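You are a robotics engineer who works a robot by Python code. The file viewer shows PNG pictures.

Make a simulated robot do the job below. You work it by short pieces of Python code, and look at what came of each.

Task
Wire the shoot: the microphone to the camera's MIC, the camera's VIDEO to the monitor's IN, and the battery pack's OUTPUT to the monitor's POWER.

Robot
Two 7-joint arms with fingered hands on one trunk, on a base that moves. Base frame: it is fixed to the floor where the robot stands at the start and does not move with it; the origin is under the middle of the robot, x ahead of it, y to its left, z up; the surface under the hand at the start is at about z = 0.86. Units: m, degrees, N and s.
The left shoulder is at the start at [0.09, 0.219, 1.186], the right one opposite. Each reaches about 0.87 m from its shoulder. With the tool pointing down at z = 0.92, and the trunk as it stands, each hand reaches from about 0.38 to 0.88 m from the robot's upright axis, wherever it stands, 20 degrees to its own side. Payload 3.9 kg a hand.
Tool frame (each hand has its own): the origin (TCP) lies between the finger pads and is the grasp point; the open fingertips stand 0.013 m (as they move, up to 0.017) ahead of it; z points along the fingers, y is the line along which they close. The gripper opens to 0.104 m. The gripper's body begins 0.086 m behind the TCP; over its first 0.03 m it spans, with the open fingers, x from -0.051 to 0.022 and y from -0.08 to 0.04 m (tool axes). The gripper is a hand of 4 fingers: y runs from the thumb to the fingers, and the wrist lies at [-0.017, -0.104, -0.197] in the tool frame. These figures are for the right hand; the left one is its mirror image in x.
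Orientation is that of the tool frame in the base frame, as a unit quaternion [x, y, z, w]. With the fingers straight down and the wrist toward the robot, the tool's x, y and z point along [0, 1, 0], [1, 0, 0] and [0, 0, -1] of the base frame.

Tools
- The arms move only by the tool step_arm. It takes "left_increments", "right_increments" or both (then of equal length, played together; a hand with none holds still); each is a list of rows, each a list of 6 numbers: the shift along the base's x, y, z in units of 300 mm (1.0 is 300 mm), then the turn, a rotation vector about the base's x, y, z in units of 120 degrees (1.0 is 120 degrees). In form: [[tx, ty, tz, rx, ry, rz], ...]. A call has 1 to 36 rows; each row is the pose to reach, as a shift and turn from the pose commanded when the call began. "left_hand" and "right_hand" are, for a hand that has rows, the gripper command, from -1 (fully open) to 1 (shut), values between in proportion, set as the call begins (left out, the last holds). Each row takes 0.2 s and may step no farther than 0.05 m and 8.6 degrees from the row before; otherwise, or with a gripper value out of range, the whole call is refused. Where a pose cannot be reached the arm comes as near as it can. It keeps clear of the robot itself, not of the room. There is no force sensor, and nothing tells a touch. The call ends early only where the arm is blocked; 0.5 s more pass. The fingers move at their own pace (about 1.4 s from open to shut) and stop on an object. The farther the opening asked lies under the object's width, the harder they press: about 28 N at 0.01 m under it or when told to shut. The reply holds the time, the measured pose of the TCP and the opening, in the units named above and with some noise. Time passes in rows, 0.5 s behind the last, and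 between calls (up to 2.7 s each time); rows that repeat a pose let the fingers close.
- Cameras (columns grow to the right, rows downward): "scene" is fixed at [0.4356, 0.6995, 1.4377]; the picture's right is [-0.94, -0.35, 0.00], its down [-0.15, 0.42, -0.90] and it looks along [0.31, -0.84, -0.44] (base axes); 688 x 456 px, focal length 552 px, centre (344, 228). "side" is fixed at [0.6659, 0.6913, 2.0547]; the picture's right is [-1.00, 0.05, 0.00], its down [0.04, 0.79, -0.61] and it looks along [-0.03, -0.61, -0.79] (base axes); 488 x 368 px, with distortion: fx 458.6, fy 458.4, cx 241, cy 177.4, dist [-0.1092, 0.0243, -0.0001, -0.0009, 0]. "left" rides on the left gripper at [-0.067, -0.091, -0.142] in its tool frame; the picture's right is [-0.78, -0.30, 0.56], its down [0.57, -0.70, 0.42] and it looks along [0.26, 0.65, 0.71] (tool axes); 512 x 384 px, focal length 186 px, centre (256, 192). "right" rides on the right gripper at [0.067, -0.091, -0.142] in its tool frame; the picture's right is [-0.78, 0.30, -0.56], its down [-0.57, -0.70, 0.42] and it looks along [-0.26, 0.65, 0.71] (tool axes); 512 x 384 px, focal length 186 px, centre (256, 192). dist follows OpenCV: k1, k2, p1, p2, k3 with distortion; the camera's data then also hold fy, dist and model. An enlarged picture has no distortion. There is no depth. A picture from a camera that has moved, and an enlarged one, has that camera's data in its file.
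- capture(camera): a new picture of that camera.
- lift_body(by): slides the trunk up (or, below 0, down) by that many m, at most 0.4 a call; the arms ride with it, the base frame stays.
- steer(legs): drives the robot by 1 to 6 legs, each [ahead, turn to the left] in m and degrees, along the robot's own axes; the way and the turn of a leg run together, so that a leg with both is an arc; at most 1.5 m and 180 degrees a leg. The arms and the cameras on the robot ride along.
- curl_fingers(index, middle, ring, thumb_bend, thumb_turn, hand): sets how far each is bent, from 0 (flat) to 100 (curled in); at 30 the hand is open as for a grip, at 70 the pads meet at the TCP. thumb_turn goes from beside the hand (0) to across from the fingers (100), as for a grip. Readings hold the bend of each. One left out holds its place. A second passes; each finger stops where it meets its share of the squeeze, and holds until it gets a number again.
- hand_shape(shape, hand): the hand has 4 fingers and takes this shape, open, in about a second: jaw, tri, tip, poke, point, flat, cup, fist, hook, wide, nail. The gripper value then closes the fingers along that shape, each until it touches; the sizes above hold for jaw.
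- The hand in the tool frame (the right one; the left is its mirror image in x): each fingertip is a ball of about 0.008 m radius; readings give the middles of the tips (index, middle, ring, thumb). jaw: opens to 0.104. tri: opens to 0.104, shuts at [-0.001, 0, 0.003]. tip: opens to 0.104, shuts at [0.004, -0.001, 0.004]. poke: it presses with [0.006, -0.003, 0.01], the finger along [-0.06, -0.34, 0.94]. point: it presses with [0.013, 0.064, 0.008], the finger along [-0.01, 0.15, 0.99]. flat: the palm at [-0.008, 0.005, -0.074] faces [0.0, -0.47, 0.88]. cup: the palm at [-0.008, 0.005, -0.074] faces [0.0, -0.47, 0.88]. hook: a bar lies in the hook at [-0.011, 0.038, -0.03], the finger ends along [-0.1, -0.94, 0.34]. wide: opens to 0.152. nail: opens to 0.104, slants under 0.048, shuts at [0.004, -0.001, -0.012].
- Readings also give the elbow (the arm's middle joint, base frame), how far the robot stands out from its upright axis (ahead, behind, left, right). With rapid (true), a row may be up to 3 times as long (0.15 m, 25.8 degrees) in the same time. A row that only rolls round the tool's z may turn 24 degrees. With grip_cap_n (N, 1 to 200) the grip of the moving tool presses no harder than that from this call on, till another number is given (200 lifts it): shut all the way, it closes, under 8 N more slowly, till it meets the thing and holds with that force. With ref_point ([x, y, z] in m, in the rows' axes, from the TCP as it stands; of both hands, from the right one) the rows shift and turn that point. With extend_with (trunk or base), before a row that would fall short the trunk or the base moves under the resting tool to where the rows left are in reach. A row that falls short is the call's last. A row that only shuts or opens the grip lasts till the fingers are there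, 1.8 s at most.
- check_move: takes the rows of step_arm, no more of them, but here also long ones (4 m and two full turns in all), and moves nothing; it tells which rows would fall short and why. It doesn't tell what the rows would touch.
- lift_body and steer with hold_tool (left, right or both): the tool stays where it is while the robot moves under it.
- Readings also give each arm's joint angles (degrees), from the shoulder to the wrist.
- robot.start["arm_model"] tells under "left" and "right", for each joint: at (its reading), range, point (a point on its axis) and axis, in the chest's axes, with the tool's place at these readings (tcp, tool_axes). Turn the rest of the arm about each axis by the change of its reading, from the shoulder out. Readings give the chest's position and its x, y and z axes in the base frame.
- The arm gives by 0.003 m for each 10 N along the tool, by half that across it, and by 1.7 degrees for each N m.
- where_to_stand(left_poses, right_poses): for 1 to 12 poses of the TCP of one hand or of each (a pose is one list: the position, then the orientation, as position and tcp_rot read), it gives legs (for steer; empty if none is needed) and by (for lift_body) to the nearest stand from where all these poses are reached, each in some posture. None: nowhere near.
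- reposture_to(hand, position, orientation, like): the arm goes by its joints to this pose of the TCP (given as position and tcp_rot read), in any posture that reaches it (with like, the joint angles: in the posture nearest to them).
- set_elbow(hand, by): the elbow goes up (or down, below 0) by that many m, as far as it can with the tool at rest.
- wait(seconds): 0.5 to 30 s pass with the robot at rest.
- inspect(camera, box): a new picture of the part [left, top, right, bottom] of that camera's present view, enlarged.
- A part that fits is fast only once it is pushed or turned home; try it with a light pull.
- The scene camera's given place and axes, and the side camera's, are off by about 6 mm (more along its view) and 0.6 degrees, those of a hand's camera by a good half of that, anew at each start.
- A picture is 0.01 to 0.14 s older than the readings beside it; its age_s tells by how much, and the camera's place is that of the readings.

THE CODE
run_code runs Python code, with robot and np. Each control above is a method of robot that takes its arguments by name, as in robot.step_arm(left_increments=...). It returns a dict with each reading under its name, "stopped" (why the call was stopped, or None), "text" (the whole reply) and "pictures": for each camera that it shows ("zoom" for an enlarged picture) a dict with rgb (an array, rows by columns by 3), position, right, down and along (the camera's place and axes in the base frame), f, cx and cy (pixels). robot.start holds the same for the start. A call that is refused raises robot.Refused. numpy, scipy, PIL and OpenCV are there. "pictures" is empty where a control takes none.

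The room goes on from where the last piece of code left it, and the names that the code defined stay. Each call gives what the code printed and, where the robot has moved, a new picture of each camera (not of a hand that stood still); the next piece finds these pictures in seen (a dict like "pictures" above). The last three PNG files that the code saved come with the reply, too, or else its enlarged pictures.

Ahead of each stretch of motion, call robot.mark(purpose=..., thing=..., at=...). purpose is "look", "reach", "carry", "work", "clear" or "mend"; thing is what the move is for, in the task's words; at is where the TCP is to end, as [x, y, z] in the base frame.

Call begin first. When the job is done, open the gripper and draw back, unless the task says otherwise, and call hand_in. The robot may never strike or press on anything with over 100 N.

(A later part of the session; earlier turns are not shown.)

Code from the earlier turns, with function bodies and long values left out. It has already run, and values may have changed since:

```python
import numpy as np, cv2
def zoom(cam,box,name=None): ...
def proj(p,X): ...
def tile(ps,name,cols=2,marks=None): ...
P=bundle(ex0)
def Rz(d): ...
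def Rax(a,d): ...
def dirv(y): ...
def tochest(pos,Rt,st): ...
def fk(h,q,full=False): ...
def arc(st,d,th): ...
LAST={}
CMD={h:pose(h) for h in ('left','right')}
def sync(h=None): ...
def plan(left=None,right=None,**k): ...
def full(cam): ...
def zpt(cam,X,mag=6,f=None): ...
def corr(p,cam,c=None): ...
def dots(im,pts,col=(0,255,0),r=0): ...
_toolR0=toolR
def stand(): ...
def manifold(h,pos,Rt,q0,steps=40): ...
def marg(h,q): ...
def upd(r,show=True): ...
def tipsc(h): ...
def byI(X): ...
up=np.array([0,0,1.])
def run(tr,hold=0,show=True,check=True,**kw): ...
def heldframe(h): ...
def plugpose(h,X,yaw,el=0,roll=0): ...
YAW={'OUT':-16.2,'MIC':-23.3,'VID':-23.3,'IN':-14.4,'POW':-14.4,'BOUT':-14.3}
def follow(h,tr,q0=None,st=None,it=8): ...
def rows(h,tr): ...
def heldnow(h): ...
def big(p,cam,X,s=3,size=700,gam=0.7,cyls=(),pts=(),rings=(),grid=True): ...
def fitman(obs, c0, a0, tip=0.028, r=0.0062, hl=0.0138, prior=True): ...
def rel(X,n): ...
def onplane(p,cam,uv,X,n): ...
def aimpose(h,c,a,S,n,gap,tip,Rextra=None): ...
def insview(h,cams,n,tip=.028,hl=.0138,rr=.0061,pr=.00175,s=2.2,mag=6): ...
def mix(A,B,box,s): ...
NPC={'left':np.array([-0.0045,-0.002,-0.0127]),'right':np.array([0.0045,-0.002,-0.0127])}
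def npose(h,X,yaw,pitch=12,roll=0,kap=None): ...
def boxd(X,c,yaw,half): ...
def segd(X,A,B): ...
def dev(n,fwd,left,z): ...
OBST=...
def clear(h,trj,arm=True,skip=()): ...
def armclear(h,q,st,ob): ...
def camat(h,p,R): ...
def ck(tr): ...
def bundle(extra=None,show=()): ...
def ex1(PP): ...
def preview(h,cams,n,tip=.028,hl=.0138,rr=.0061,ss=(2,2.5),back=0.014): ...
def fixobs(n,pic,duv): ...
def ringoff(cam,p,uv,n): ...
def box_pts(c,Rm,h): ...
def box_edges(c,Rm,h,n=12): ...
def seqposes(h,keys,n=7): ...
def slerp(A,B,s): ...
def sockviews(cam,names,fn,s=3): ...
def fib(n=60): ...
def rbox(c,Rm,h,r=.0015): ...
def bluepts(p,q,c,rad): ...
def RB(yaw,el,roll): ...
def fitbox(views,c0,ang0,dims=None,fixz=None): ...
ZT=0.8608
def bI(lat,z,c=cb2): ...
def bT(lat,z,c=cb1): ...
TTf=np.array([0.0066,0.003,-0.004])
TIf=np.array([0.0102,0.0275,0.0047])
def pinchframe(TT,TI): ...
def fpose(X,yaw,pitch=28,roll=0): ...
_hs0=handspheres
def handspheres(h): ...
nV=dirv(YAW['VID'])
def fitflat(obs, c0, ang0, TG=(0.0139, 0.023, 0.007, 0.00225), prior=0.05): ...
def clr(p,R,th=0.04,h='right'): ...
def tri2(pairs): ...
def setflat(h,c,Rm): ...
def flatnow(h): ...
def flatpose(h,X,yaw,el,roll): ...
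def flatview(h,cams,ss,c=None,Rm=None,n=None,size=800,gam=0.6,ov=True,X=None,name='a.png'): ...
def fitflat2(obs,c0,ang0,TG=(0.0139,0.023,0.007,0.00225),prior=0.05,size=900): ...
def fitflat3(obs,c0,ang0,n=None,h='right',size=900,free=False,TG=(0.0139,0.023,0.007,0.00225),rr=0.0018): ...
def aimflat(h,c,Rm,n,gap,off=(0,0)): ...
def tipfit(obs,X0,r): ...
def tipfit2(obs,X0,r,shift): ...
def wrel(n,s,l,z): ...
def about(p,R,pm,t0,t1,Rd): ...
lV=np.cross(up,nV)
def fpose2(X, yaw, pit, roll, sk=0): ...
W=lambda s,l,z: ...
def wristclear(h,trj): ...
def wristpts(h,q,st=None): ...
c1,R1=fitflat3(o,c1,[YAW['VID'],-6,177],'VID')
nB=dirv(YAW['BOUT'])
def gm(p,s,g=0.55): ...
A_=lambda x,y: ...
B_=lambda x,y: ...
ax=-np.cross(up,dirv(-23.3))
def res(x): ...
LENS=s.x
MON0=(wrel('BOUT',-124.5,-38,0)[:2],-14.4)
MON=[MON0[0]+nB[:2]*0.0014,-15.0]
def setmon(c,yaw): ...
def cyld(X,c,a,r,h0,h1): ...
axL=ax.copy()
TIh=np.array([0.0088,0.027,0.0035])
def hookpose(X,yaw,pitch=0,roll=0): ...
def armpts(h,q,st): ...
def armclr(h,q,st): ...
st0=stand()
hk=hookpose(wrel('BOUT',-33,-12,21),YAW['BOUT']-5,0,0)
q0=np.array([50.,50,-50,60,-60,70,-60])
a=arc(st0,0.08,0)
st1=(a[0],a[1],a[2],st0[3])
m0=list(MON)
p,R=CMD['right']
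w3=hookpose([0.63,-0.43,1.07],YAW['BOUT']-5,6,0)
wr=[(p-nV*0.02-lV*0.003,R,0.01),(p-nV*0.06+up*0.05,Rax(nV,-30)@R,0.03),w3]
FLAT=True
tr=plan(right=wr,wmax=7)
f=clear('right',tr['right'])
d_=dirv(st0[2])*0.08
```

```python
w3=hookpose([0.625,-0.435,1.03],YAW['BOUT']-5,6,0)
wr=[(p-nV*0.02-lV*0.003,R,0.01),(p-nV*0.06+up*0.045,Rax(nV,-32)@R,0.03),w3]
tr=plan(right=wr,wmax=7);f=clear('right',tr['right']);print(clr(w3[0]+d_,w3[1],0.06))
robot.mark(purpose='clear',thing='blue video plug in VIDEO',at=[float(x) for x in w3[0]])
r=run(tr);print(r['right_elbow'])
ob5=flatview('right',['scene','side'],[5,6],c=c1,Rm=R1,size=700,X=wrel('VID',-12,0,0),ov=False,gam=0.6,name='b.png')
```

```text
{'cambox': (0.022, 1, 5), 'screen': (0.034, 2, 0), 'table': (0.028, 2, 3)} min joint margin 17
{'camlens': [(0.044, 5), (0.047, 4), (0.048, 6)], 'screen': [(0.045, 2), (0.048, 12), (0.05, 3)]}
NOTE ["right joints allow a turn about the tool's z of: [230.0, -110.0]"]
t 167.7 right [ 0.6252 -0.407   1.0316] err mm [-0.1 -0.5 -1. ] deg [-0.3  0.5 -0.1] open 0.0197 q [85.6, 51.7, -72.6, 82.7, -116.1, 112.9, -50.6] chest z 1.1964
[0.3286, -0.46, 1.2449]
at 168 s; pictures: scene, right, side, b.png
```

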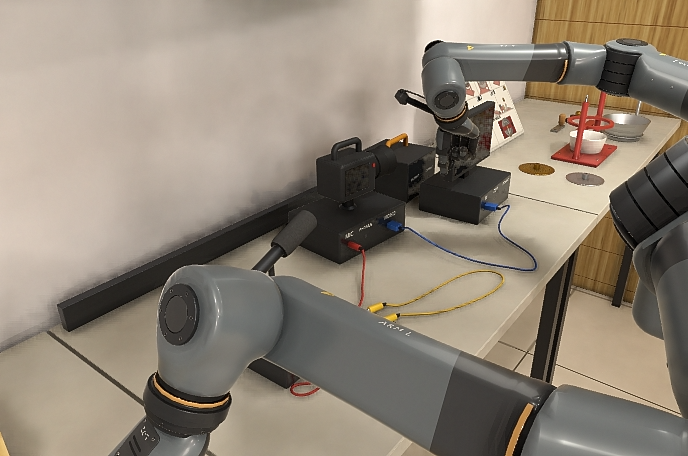

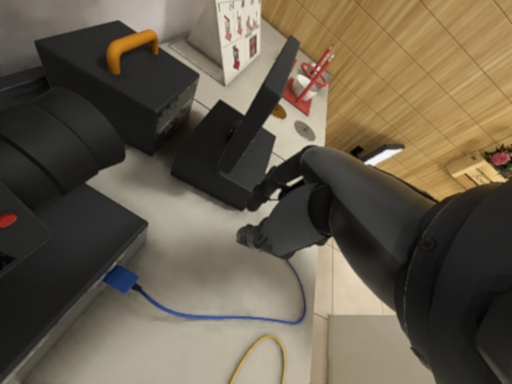

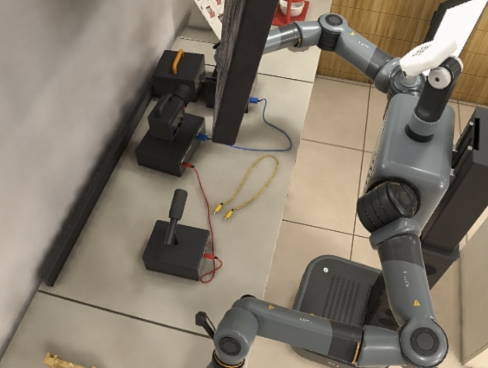

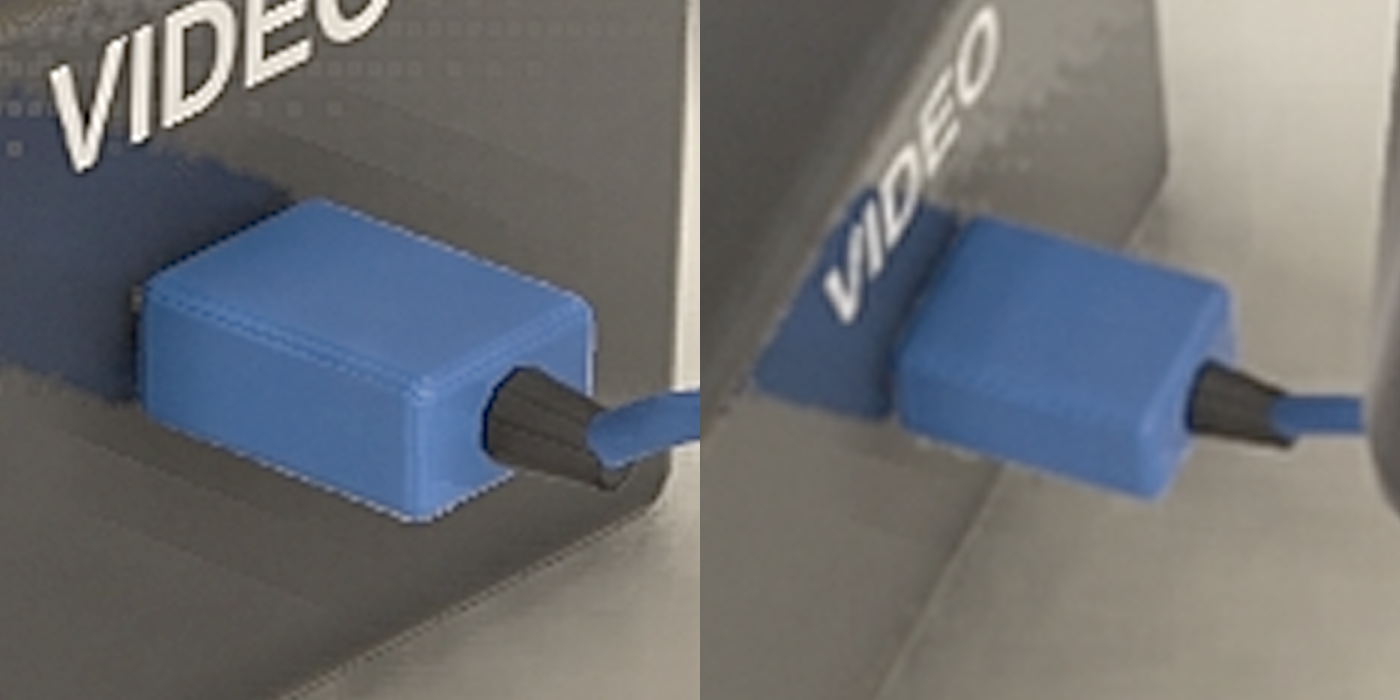

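```python
import inspect as _i
ps=[full('scene'),full('side')]
print(type(ps[0]))
a=robot.capture(camera='scene')['pictures']['scene'];b=robot.capture(camera='side')['pictures']['side'];c=robot.capture(camera='right')['pictures']['right']
tile([gm(a,1.4,0.8),gm(b,1.7,0.8),gm(c,1.6,0.7)],'a.png',2)
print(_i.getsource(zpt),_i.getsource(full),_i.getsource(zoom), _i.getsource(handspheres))
```

```text
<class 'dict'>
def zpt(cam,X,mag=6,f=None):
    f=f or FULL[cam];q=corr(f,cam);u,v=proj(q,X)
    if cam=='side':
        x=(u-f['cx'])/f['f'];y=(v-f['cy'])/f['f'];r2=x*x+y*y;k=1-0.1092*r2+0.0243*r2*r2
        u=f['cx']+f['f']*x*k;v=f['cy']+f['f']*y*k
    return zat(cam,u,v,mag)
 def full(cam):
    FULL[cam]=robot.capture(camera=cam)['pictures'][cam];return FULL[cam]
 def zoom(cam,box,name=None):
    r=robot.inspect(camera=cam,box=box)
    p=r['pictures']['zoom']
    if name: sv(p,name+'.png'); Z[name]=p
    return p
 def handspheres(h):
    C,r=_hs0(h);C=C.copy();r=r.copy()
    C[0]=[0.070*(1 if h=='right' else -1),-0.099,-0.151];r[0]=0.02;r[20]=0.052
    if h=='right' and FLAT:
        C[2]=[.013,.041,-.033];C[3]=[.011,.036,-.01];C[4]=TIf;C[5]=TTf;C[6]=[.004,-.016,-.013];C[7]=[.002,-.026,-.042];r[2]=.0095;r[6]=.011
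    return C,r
at 168 s; pictures: a.png
```

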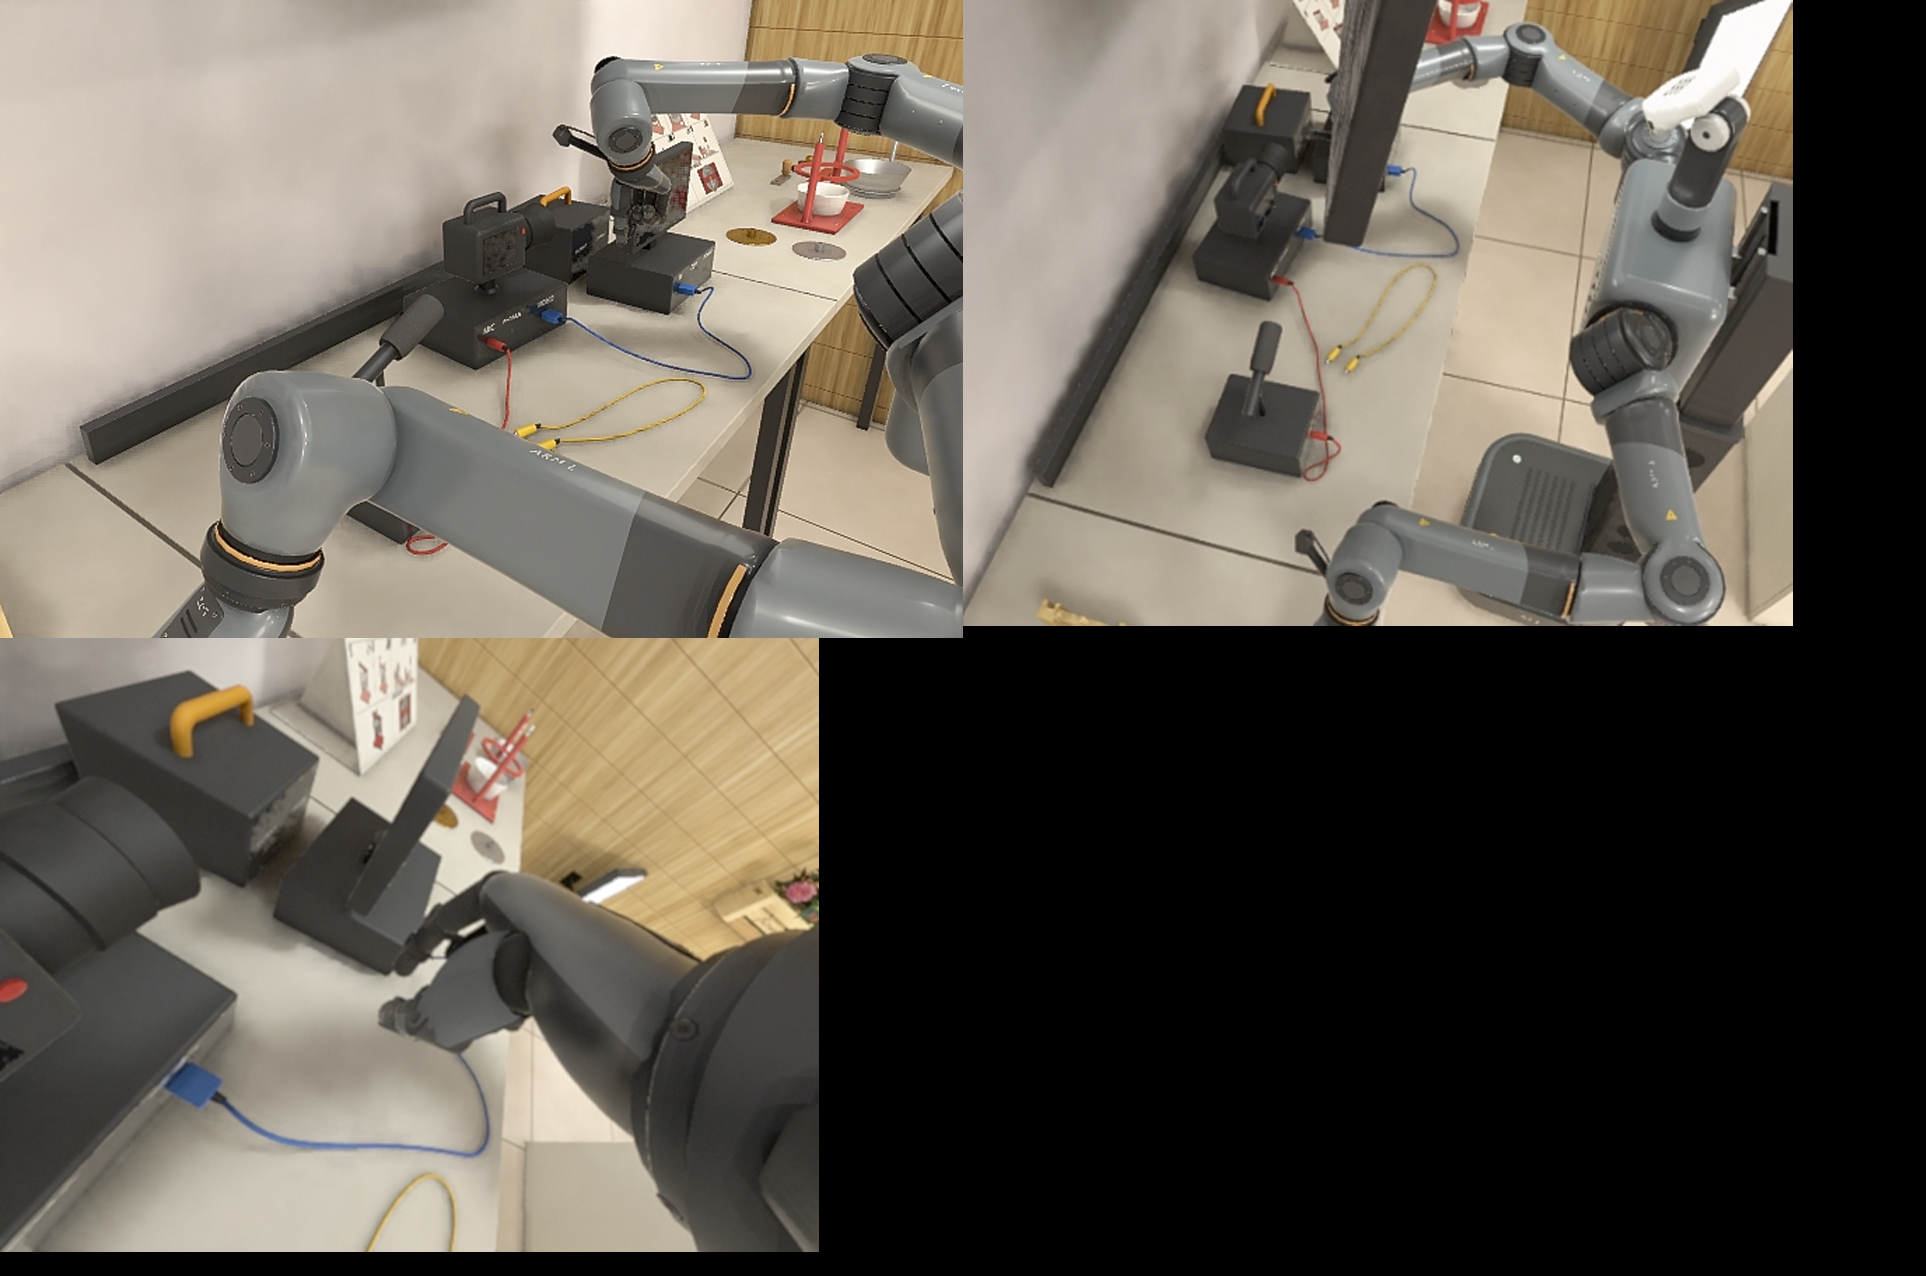

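```python
print(LAST['text'][-900:])
robot.mark(purpose='reach',thing='monitor',at=[0.70,-0.44,1.03])
r=robot.steer(legs=[[0.08,0]]);upd(r,False);sync()
print(r['text']);print(stand())
```

```text
6, -0.0454], [0.0298, -0.0069, -0.0533], [-0.0173, -0.0028, -0.0346]]
left_joint angles: [125.8, 146.6, -136.2, 118.2, 52.7, -83.3, 78.2]
left_elbow: [0.3073, 0.4505, 1.188]
right_position: [0.6252, -0.407, 1.0316]
right_tcp_rot: [0.984, -0.168, 0.048, 0.012]
right_opening: 0.0197
right_shape: fingers
right_bend: [58.0, 93.0, 95.0, 70.0, 100.0]
right_fingertips: [[0.009, 0.0233, 0.0037], [-0.0108, -0.003, -0.0465], [-0.0295, -0.0074, -0.0544], [0.0044, -0.011, 0.0038]]
right_joint angles: [85.6, 51.7, -72.6, 82.7, -116.1, 112.9, -50.6]
right_elbow: [0.3286, -0.46, 1.2449]
right joints allow a turn about the tool's z of: [230.0, -110.0]
trunk travel left (down, up): [-0.653, 0.287]
robot x, y, heading: [0.151, 0.0007, -23.5]
stands out: [0.658, 0.24, 0.697, 0.424]
chest position: [0.151, 0.0024, 1.1964]
chest axes: [[0.9174, -0.3981, 0.0], [0.3981, 0.9174, -0.0002], [0.0001, 0.0001, 1.0]]
time_s: 169.3
left_position: [0.7737, 0.4288, 0.981]
left_tcp_rot: [0.296, 0.951, -0.073, -0.047]
left_opening: 0.0
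left_shape: poke
left_bend: [74.0, 93.0, 95.0, 100.0, 85.0]
left_fingertips: [[-0.006, -0.0106, -0.0007], [0.0106, -0.0036, -0.0454], [0.0298, -0.0069, -0.0533], [-0.0173, -0.0028, -0.0346]]
left_joint angles: [125.8, 146.5, -136.2, 118.2, 52.7, -83.3, 78.2]
left_elbow: [0.3799, 0.4202, 1.186]
right_position: [0.6973, -0.4382, 1.0324]
right_tcp_rot: [0.984, -0.169, 0.049, 0.012]
right_opening: 0.0197
right_shape: fingers
right_bend: [58.0, 93.0, 95.0, 70.0, 100.0]
right_fingertips: [[0.009, 0.0233, 0.0037], [-0.0108, -0.003, -0.0465], [-0.0295, -0.0074, -0.0544], [0.0044, -0.011, 0.0038]]
right_joint angles: [85.5, 51.7, -72.5, 82.7, -116.1, 112.9, -50.5]
right_elbow: [0.3986, -0.4917, 1.2472]
trunk travel left (down, up): [-0.65, 0.29]
robot x, y, heading: [0.2271, -0.0281, -23.5]
stands out: [0.657, 0.236, 0.697, 0.424]
chest position: [0.2232, -0.0294, 1.1975]
chest axes: [[0.9173, -0.3982, 0.0012], [0.3982, 0.9173, 0.0], [-0.0011, 0.0005, 1.0]]
(0.2232, -0.0294, np.float64(-23.465668450112926), 0.025700000000000056)
at 169 s; pictures: scene, right, left, side
```

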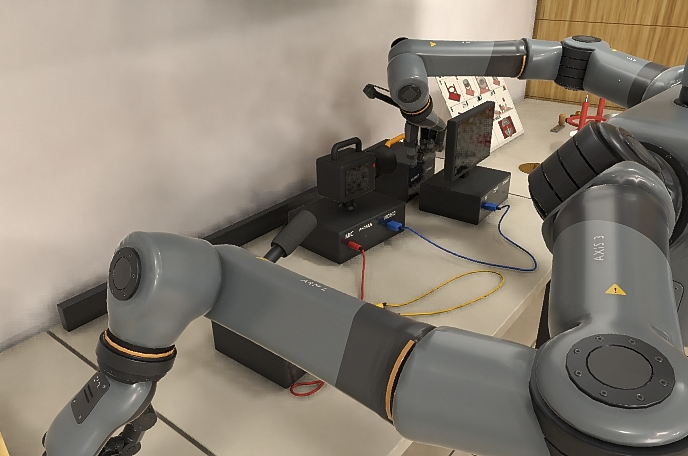

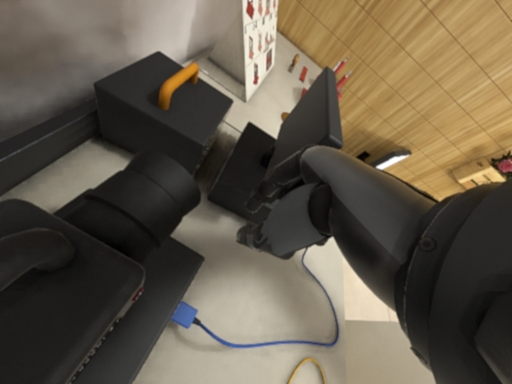

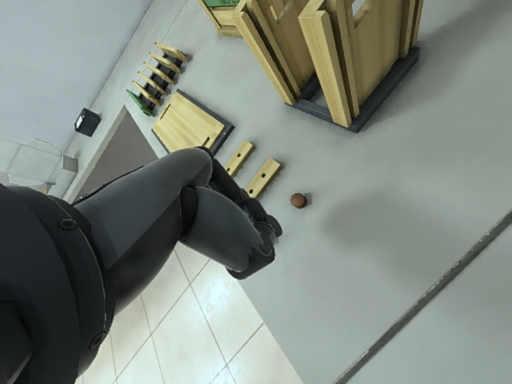

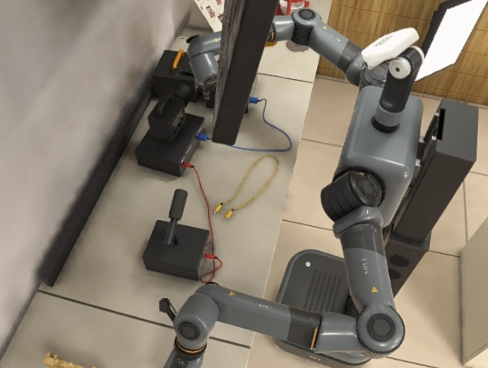

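```python
print(TIh,TIf,TTf,FLAT,MON,MON0)
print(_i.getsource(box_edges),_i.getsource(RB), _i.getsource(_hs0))
def modelpts():
    E=[]
    E.append(box_edges(np.r_[MON[0],.897],Rz(MON[1]),np.array([.079,.097,.037])))
    E.append(box_edges(np.r_[MON[0]+dirv(MON[1]+90)[:2]*0.003,1.031],Rz(MON[1]),np.array([.012,.111,.070])))
    E.append(box_edges(wrel('BOUT',78.5,-38,16.5),Rz(-14.3),np.array([.0785,.077,.053])))
    return np.concatenate(E)
def showmodel(cam,X,mag,s=2,gam=0.5,size=900,extra=None):
    full(cam);p=zpt(cam,X,mag);im,f=big(p,cam,X,s,size,gam=gam);q=corr(p,cam);uv=proj(q,X)
    g=lambda Y:(proj(q,Y)-uv)*s+size/2
    dots(im,g(modelpts()),r=1)
    if extra is not None: dots(im,g(extra),(255,0,255),2)
    return im,(cam,p,f)
X=wrel('BOUT',-60,20,30)
i1,_=showmodel('right',X,2.2,2,extra=np.array([P['BOUT']]));i2,_=showmodel('scene',X,3.5,1.6,extra=np.r_[[P['BOUT']],tipsc('right')])
tile([i1,i2],'a.png')
print([rel(t,'BOUT') for t in tipsc('right')])
```

```text
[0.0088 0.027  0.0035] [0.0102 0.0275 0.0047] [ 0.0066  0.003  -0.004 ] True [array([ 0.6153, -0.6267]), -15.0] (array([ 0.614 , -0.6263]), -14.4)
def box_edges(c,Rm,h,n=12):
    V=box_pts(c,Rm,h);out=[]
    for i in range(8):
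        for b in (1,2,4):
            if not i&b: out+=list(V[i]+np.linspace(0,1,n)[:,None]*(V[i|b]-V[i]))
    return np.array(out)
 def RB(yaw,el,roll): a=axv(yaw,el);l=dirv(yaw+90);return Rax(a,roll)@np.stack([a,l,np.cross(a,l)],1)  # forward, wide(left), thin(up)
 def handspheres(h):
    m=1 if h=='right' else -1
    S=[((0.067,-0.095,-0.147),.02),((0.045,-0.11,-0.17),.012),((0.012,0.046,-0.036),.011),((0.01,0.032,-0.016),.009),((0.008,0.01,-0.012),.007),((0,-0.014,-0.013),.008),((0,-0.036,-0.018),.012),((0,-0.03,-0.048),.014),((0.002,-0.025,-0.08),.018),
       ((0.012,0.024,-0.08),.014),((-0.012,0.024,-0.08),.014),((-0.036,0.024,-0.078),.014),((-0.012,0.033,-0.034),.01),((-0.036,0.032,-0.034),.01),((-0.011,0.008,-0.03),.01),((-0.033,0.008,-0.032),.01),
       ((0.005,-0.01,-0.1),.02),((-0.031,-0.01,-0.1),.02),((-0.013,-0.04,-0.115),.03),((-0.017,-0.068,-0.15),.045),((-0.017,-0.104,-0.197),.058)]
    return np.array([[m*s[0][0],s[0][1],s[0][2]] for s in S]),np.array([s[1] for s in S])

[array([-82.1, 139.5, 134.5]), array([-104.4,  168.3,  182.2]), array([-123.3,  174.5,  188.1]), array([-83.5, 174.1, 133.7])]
at 169 s; pictures: a.png
```

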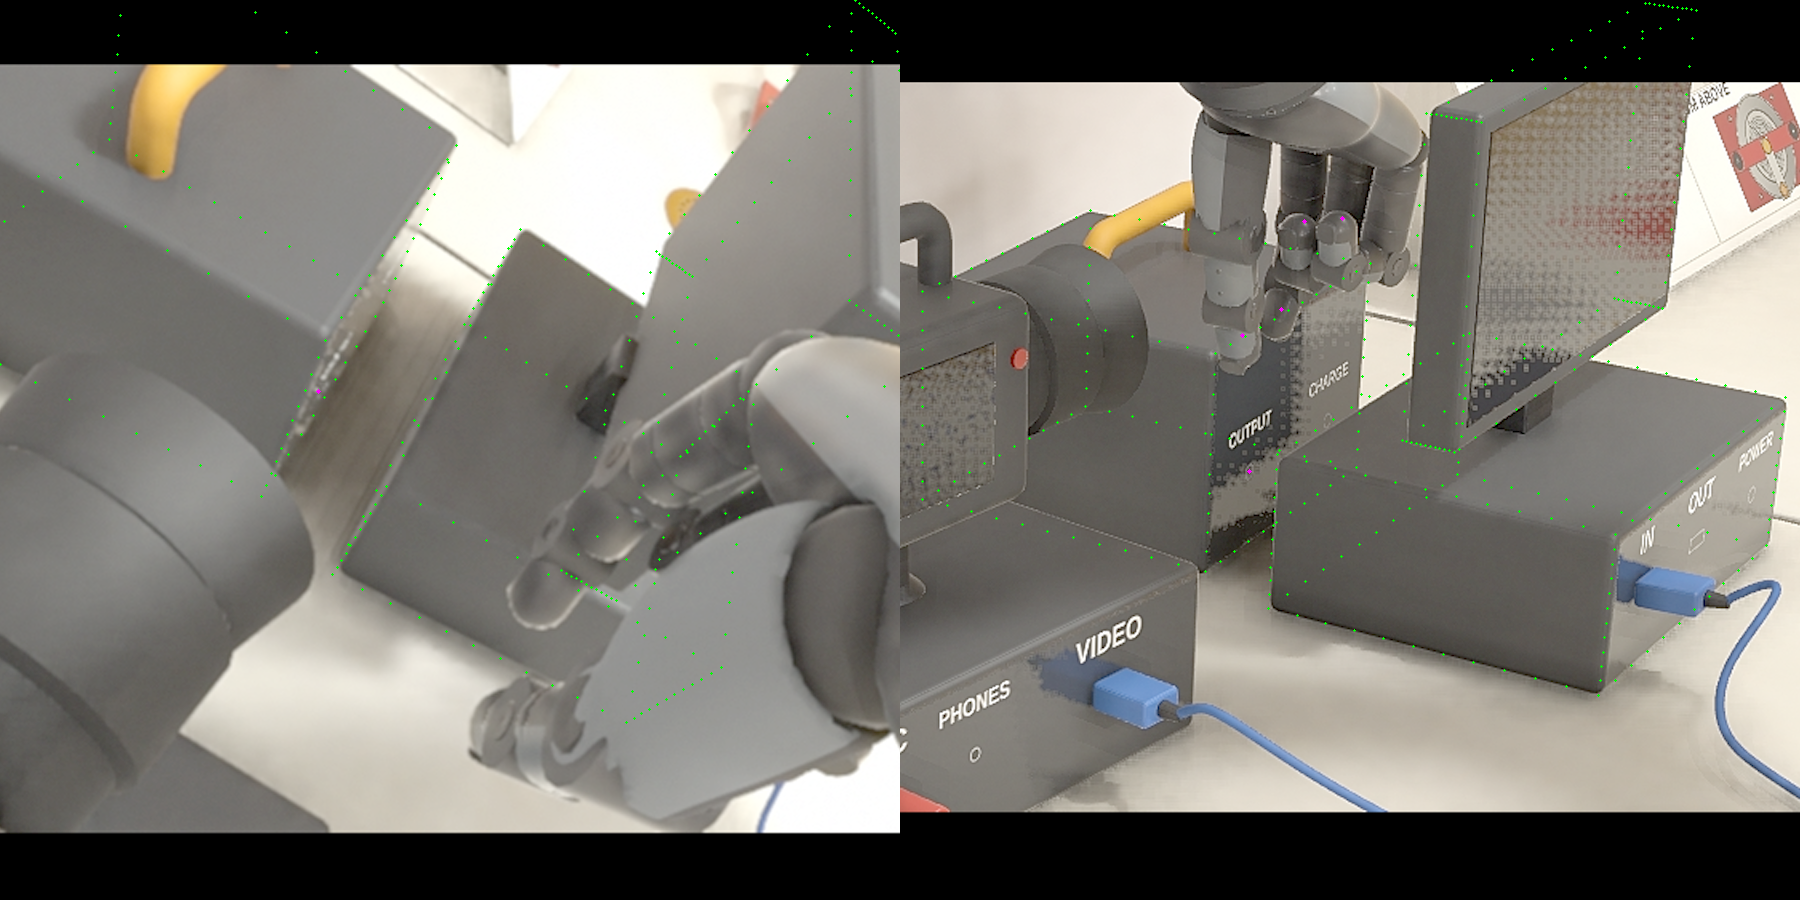

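```python
TIh=np.array(LAST['right_fingertips'][0]);TIf=TIh.copy();TTf=np.array(LAST['right_fingertips'][3])
yw=YAW['BOUT']-5
def hp(s,l,z,p=0,y=None): return hookpose(wrel('BOUT',s,l,z),yw if y is None else y,p)
for lt in (-12,-22):
    tr=plan(right=[hp(-60,105,130,4),hp(-38,62,118,1),hp(-30,lt+4,88),(*hp(-29,lt,55),0.025),(*hp(-29,lt,21),0.015)])
    f=clear('right',tr['right']);print(len(tr['right']),f[-1][0].round(0),ck(tr))
    st=stand()
    for (p,R),x in zip(tr['right'],f): print(rel(p+R@TIh,'BOUT'),round(x[2]),armclr('right',x[0],st),clr(p,R,0.015))
```

```text
{'camlens': (0.028, 2, 6), 'monbox': (0.002, 10, 6), 'screen': (0.005, 10, 27), 'battery': (0.017, 8, 2), 'table': (0.049, 10, 5)} min joint margin 9
10 [  89.   48. -103.   53. -102.   84.  -70.] ['every row is in reach']
[-72.7 125.6 131.9] 9 ('screen', 0.153, array([ 0.4 , -0.49,  1.28])) {}
[-53.8  94.6 128.2] 14 ('camhandle', 0.134, array([ 0.4 , -0.48,  1.29])) {'screen': [(0.006, 13), (0.01, 11), (0.023, 10)]}
[-38.2  62.9 118.3] 18 ('camhandle', 0.115, array([ 0.41, -0.48,  1.29])) {'screen': [(0.011, 11), (0.015, 13), (0.021, 15)]}
[-32.4  22.6 105.9] 22 ('screen', 0.104, array([ 0.4 , -0.48,  1.28])) {}
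[-30.1  -7.1  90.1] 25 ('screen', 0.077, array([ 0.4 , -0.48,  1.28])) {}
[-29.2 -11.3  67.6] 28 ('screen', 0.065, array([ 0.4 , -0.48,  1.27])) {}
[-29.  -12.   47.7] 29 ('screen', 0.053, array([ 0.41, -0.48,  1.26])) {'monbox': [(0.009, 5), (0.011, 4), (0.019, 6)]}
[-29.  -12.   32.5] 31 ('camlens', 0.043, array([ 0.41, -0.48,  1.25])) {'monbox': [(0.005, 5), (0.007, 6), (0.008, 4)]}
[-29.  -12.   24.2] 31 ('camlens', 0.036, array([ 0.41, -0.48,  1.24])) {'monbox': [(0.002, 6), (0.005, 5), (0.007, 3)]}
[-29. -12.  21.] 31 ('camlens', 0.033, array([ 0.41, -0.48,  1.24])) {'monbox': [(0.002, 6), (0.005, 5), (0.007, 3)]}
{'camlens': (0.028, 2, 6), 'monbox': (0.002, 10, 6), 'screen': (-0.001, 10, 27), 'battery': (0.017, 8, 2), 'table': (0.049, 10, 5)} min joint margin 9
10 [  88.   49. -103.   52. -102.   83.  -71.] ['every row is in reach']
[-72.4 125.1 131.8] 9 ('screen', 0.153, array([ 0.4 , -0.49,  1.28])) {}
[-53.   93.3 127.9] 14 ('camhandle', 0.132, array([ 0.4 , -0.48,  1.29])) {'screen': [(0.006, 13), (0.009, 11), (0.023, 10)]}
[-37.6  60.4 117.5] 18 ('camhandle', 0.114, array([ 0.41, -0.48,  1.29])) {'screen': [(0.012, 11), (0.016, 13), (0.021, 15)]}
[-32.1  17.7 106.1] 22 ('screen', 0.102, array([ 0.4 , -0.48,  1.28])) {}
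[-30.3 -15.5  91.9] 26 ('screen', 0.073, array([ 0.4 , -0.49,  1.28])) {}
[-29.2 -21.   70. ] 28 ('screen', 0.059, array([ 0.4 , -0.49,  1.27])) {}
[-29.  -22.   48.7] 30 ('screen', 0.05, array([ 0.4 , -0.49,  1.26])) {'monbox': [(0.01, 5), (0.012, 4), (0.02, 6)]}
[-29.  -22.   32.9] 31 ('screen', 0.041, array([ 0.41, -0.48,  1.25])) {'monbox': [(0.005, 5), (0.007, 6), (0.008, 4)]}
[-29.  -22.   24.3] 32 ('screen', 0.039, array([ 0.41, -0.48,  1.24])) {'monbox': [(0.003, 6), (0.005, 5), (0.007, 3)]}
[-29. -22.  21.] 32 ('screen', 0.038, array([ 0.41, -0.48,  1.24])) {'monbox': [(0.002, 6), (0.005, 5), (0.007, 3)]}
at 169 s; pictures: scene, side
```

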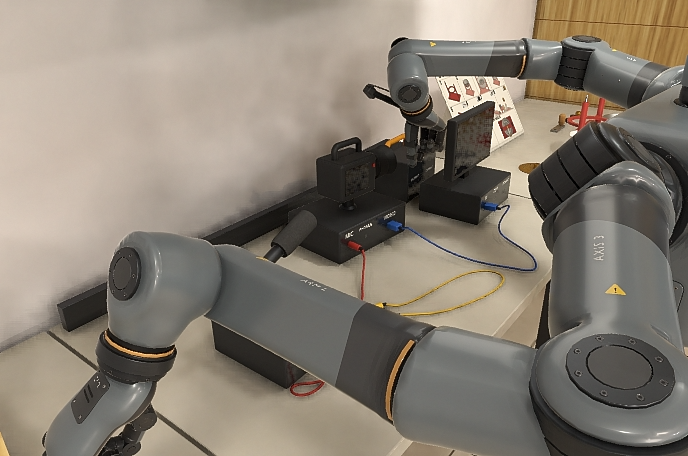

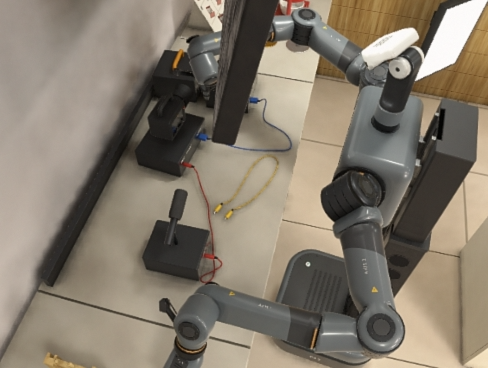

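```python
tr=plan(right=[hp(-52,120,132,4),hp(-33,70,120,1),hp(-28,-4,92),(*hp(-28,-14,56),0.025)])
f=clear('right',tr['right']);st=stand()
for (p,R),x in zip(tr['right'],f): print(rel(p+R@TIh,'BOUT'),round(x[2]),armclr('right',x[0],st),clr(p,R,0.018))
ok=all(min([v[0][0] for v in clr(p,R,0.1).values()])>0.011 for p,R in tr['right'])
print(ok)
if ok:
    robot.mark(purpose='reach',thing='monitor',at=list(map(float,hp(-28,-14,21)[0])))
    run(tr)
    X=wrel('BOUT',-50,10,50)
    i1,_=showmodel('right',X,2.5,2,extra=np.r_[[P['BOUT']],tipsc('right')]);i2,_=showmodel('scene',wrel('BOUT',-80,30,130),2.8,1.6,extra=np.r_[[P['BOUT']],tipsc('right')])
    tile([i1,i2],'a.png')
```

```text
{'camlens': (0.015, 2, 6), 'monbox': (0.016, 8, 5), 'screen': (0.015, 3, 11), 'battery': (0.018, 8, 3)} min joint margin 9
[-65.6 132.6 132.3] 9 ('cambody', 0.152, array([ 0.41, -0.48,  1.27])) {}
[-45.8 107.1 130.4] 14 ('camhandle', 0.13, array([ 0.41, -0.47,  1.29])) {'camlens': [(0.015, 6), (0.016, 5), (0.03, 7)]}
[-34.   73.7 121.1] 18 ('camhandle', 0.114, array([ 0.41, -0.47,  1.29])) {'screen': [(0.015, 11), (0.019, 13), (0.028, 15)]}
[-28.6  36.  110.7] 21 ('camhandle', 0.112, array([ 0.41, -0.47,  1.29])) {}
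[-28.    1.9  97.5] 25 ('screen', 0.088, array([ 0.4 , -0.48,  1.28])) {}
[-28.   -9.6  80.2] 27 ('screen', 0.072, array([ 0.4 , -0.48,  1.27])) {}
[-28.  -13.5  64.6] 28 ('screen', 0.063, array([ 0.41, -0.48,  1.27])) {}
[-28. -14.  56.] 29 ('screen', 0.058, array([ 0.41, -0.48,  1.26])) {'monbox': [(0.016, 5), (0.018, 4), (0.028, 6)]}
True
NOTE ["right joints allow a turn about the tool's z of: [30.0, -90.0]"]
t 171.4 right [ 0.7123 -0.6033  0.9561] err mm [-0.3 -1.4 -0.9] deg [ 0.1  0.3 -0. ] open 0.0197 q [83.3, 51.6, -84.2, 55.1, -115.0, 93.2, -73.6] chest z 1.1948
at 171 s; pictures: scene, right, side, a.png
```

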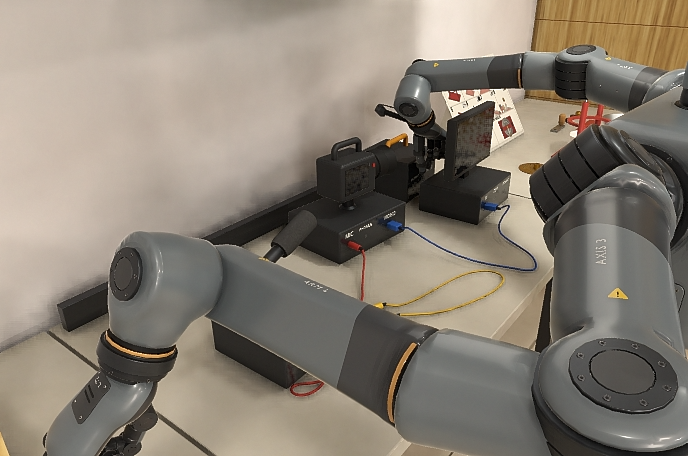

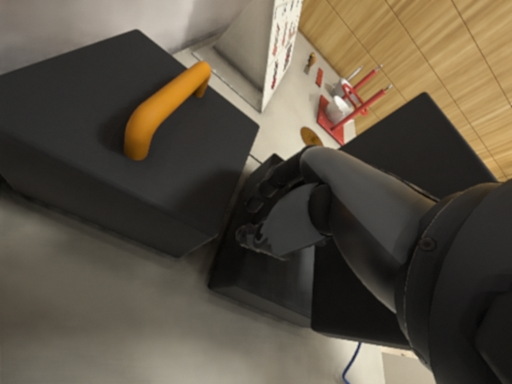

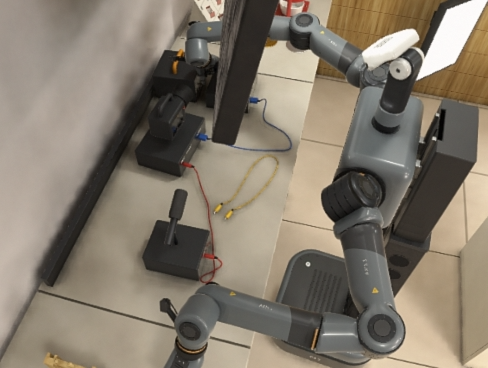

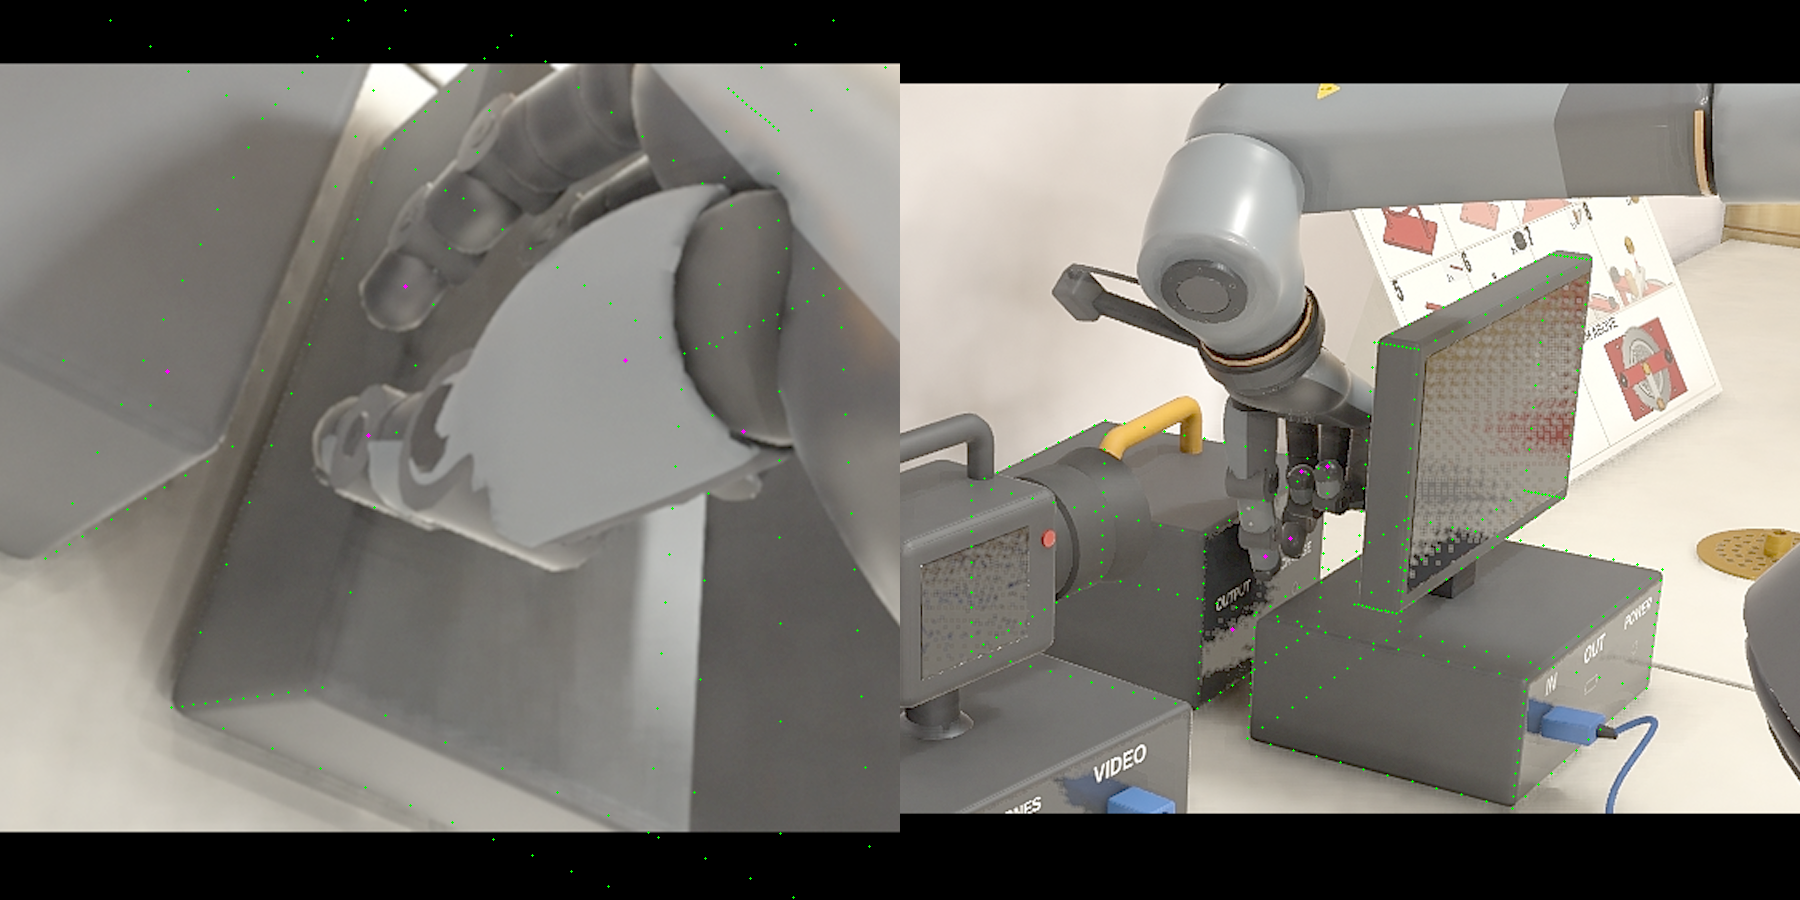

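```python
tr=plan(right=[(*hp(-27,-14,23),0.015),(*hp(-33,-14,20),0.008),(*hp(-66,-14,20),0.008)])
st=stand();f=follow('right',tr['right'])
for (p,R),x in zip(tr['right'],f): print(rel(p+R@TIh,'BOUT'),round(x[2]),armclr('right',x[0],st),clr(p,R,0.012))
robot.mark(purpose='work',thing='monitor',at=list(map(float,hp(-104,-14,20)[0])))
run(tr)
print([rel(t,'BOUT') for t in tipsc('right')],LAST['right_fingertips'],LAST['right_bend'])
X=wrel('BOUT',-70,10,30)
i1,_=showmodel('right',X,2.5,2,extra=np.r_[[P['BOUT']],tipsc('right')]);i2,_=showmodel('scene',wrel('BOUT',-110,30,100),2.6,1.5,extra=np.r_[[P['BOUT']],tipsc('right')])
tile([i1,i2],'a.png')
```

```text
[-27.5 -14.   45.7] 24 ('screen', 0.052, array([ 0.4 , -0.49,  1.23])) {'monbox': [(0.009, 5), (0.012, 4), (0.018, 6)]}
[-27. -14.  30.] 26 ('camlens', 0.041, array([ 0.4 , -0.49,  1.22])) {'monbox': [(0.007, 5), (0.007, 6), (0.01, 4)]}
[-27.4 -14.   22.1] 27 ('camlens', 0.034, array([ 0.41, -0.49,  1.22])) {'monbox': [(0.003, 6), (0.006, 5), (0.008, 3)]}
[-35.1 -14.   20. ] 28 ('camlens', 0.036, array([ 0.4 , -0.49,  1.23])) {'monbox': [(-0.004, 6), (-0.001, 5), (0.001, 3)], 'screen': [(0.012, 19), (0.017, 11), (0.018, 17)]}
[-42.3 -14.   20. ] 28 ('screen', 0.03, array([ 0.4 , -0.5 ,  1.23])) {'monbox': [(-0.011, 6), (-0.009, 5), (-0.006, 3)], 'screen': [(0.005, 19), (0.01, 11), (0.011, 17)]}
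[-49.8 -14.   20. ] 28 ('screen', 0.025, array([ 0.39, -0.5 ,  1.24])) {'monbox': [(-0.016, 5), (-0.013, 4), (-0.012, 3)], 'screen': [(-0.003, 19), (0.002, 11), (0.004, 17)]}
[-57.5 -14.   20. ] 29 ('screen', 0.02, array([ 0.38, -0.5 ,  1.24])) {'monbox': [(-0.024, 5), (-0.021, 4), (-0.012, 3)], 'screen': [(-0.011, 19), (-0.006, 11), (-0.004, 17)]}
[-63.1 -14.   20. ] 29 ('screen', 0.018, array([ 0.38, -0.51,  1.25])) {'monbox': [(-0.025, 5), (-0.024, 4), (-0.012, 3)], 'screen': [(-0.016, 19), (-0.011, 11), (-0.01, 17)]}
[-66. -14.  20.] 29 ('screen', 0.018, array([ 0.38, -0.51,  1.25])) {'monbox': [(-0.025, 5), (-0.024, 4), (-0.012, 3)], 'screen': [(-0.019, 19), (-0.014, 11), (-0.013, 17)]}
NOTE ["right joints allow a turn about the tool's z of: [50.0, -90.0]"]
t 173.7 right [ 0.6844 -0.592   0.9217] err mm [8.6 0.6 0.7] deg [0.1 0.1 1.4] open 0.016 q [79.9, 57.5, -85.5, 67.1, -115.3, 91.0, -67.5] chest z 1.1945
[array([-58. ,  -7.5,  22.2]), array([-75.7,  16.1,  71.7]), array([-94.1,  21.7,  79.6]), array([-59.1,  23.5,  23.2])] [[0.0083, 0.0193, 0.0031], [-0.0108, -0.003, -0.0465], [-0.0295, -0.0074, -0.0544], [0.0052, -0.0116, 0.0021]] [62.0, 93.0, 95.0, 64.0, 99.0]
at 174 s; pictures: scene, right, side, a.png
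```

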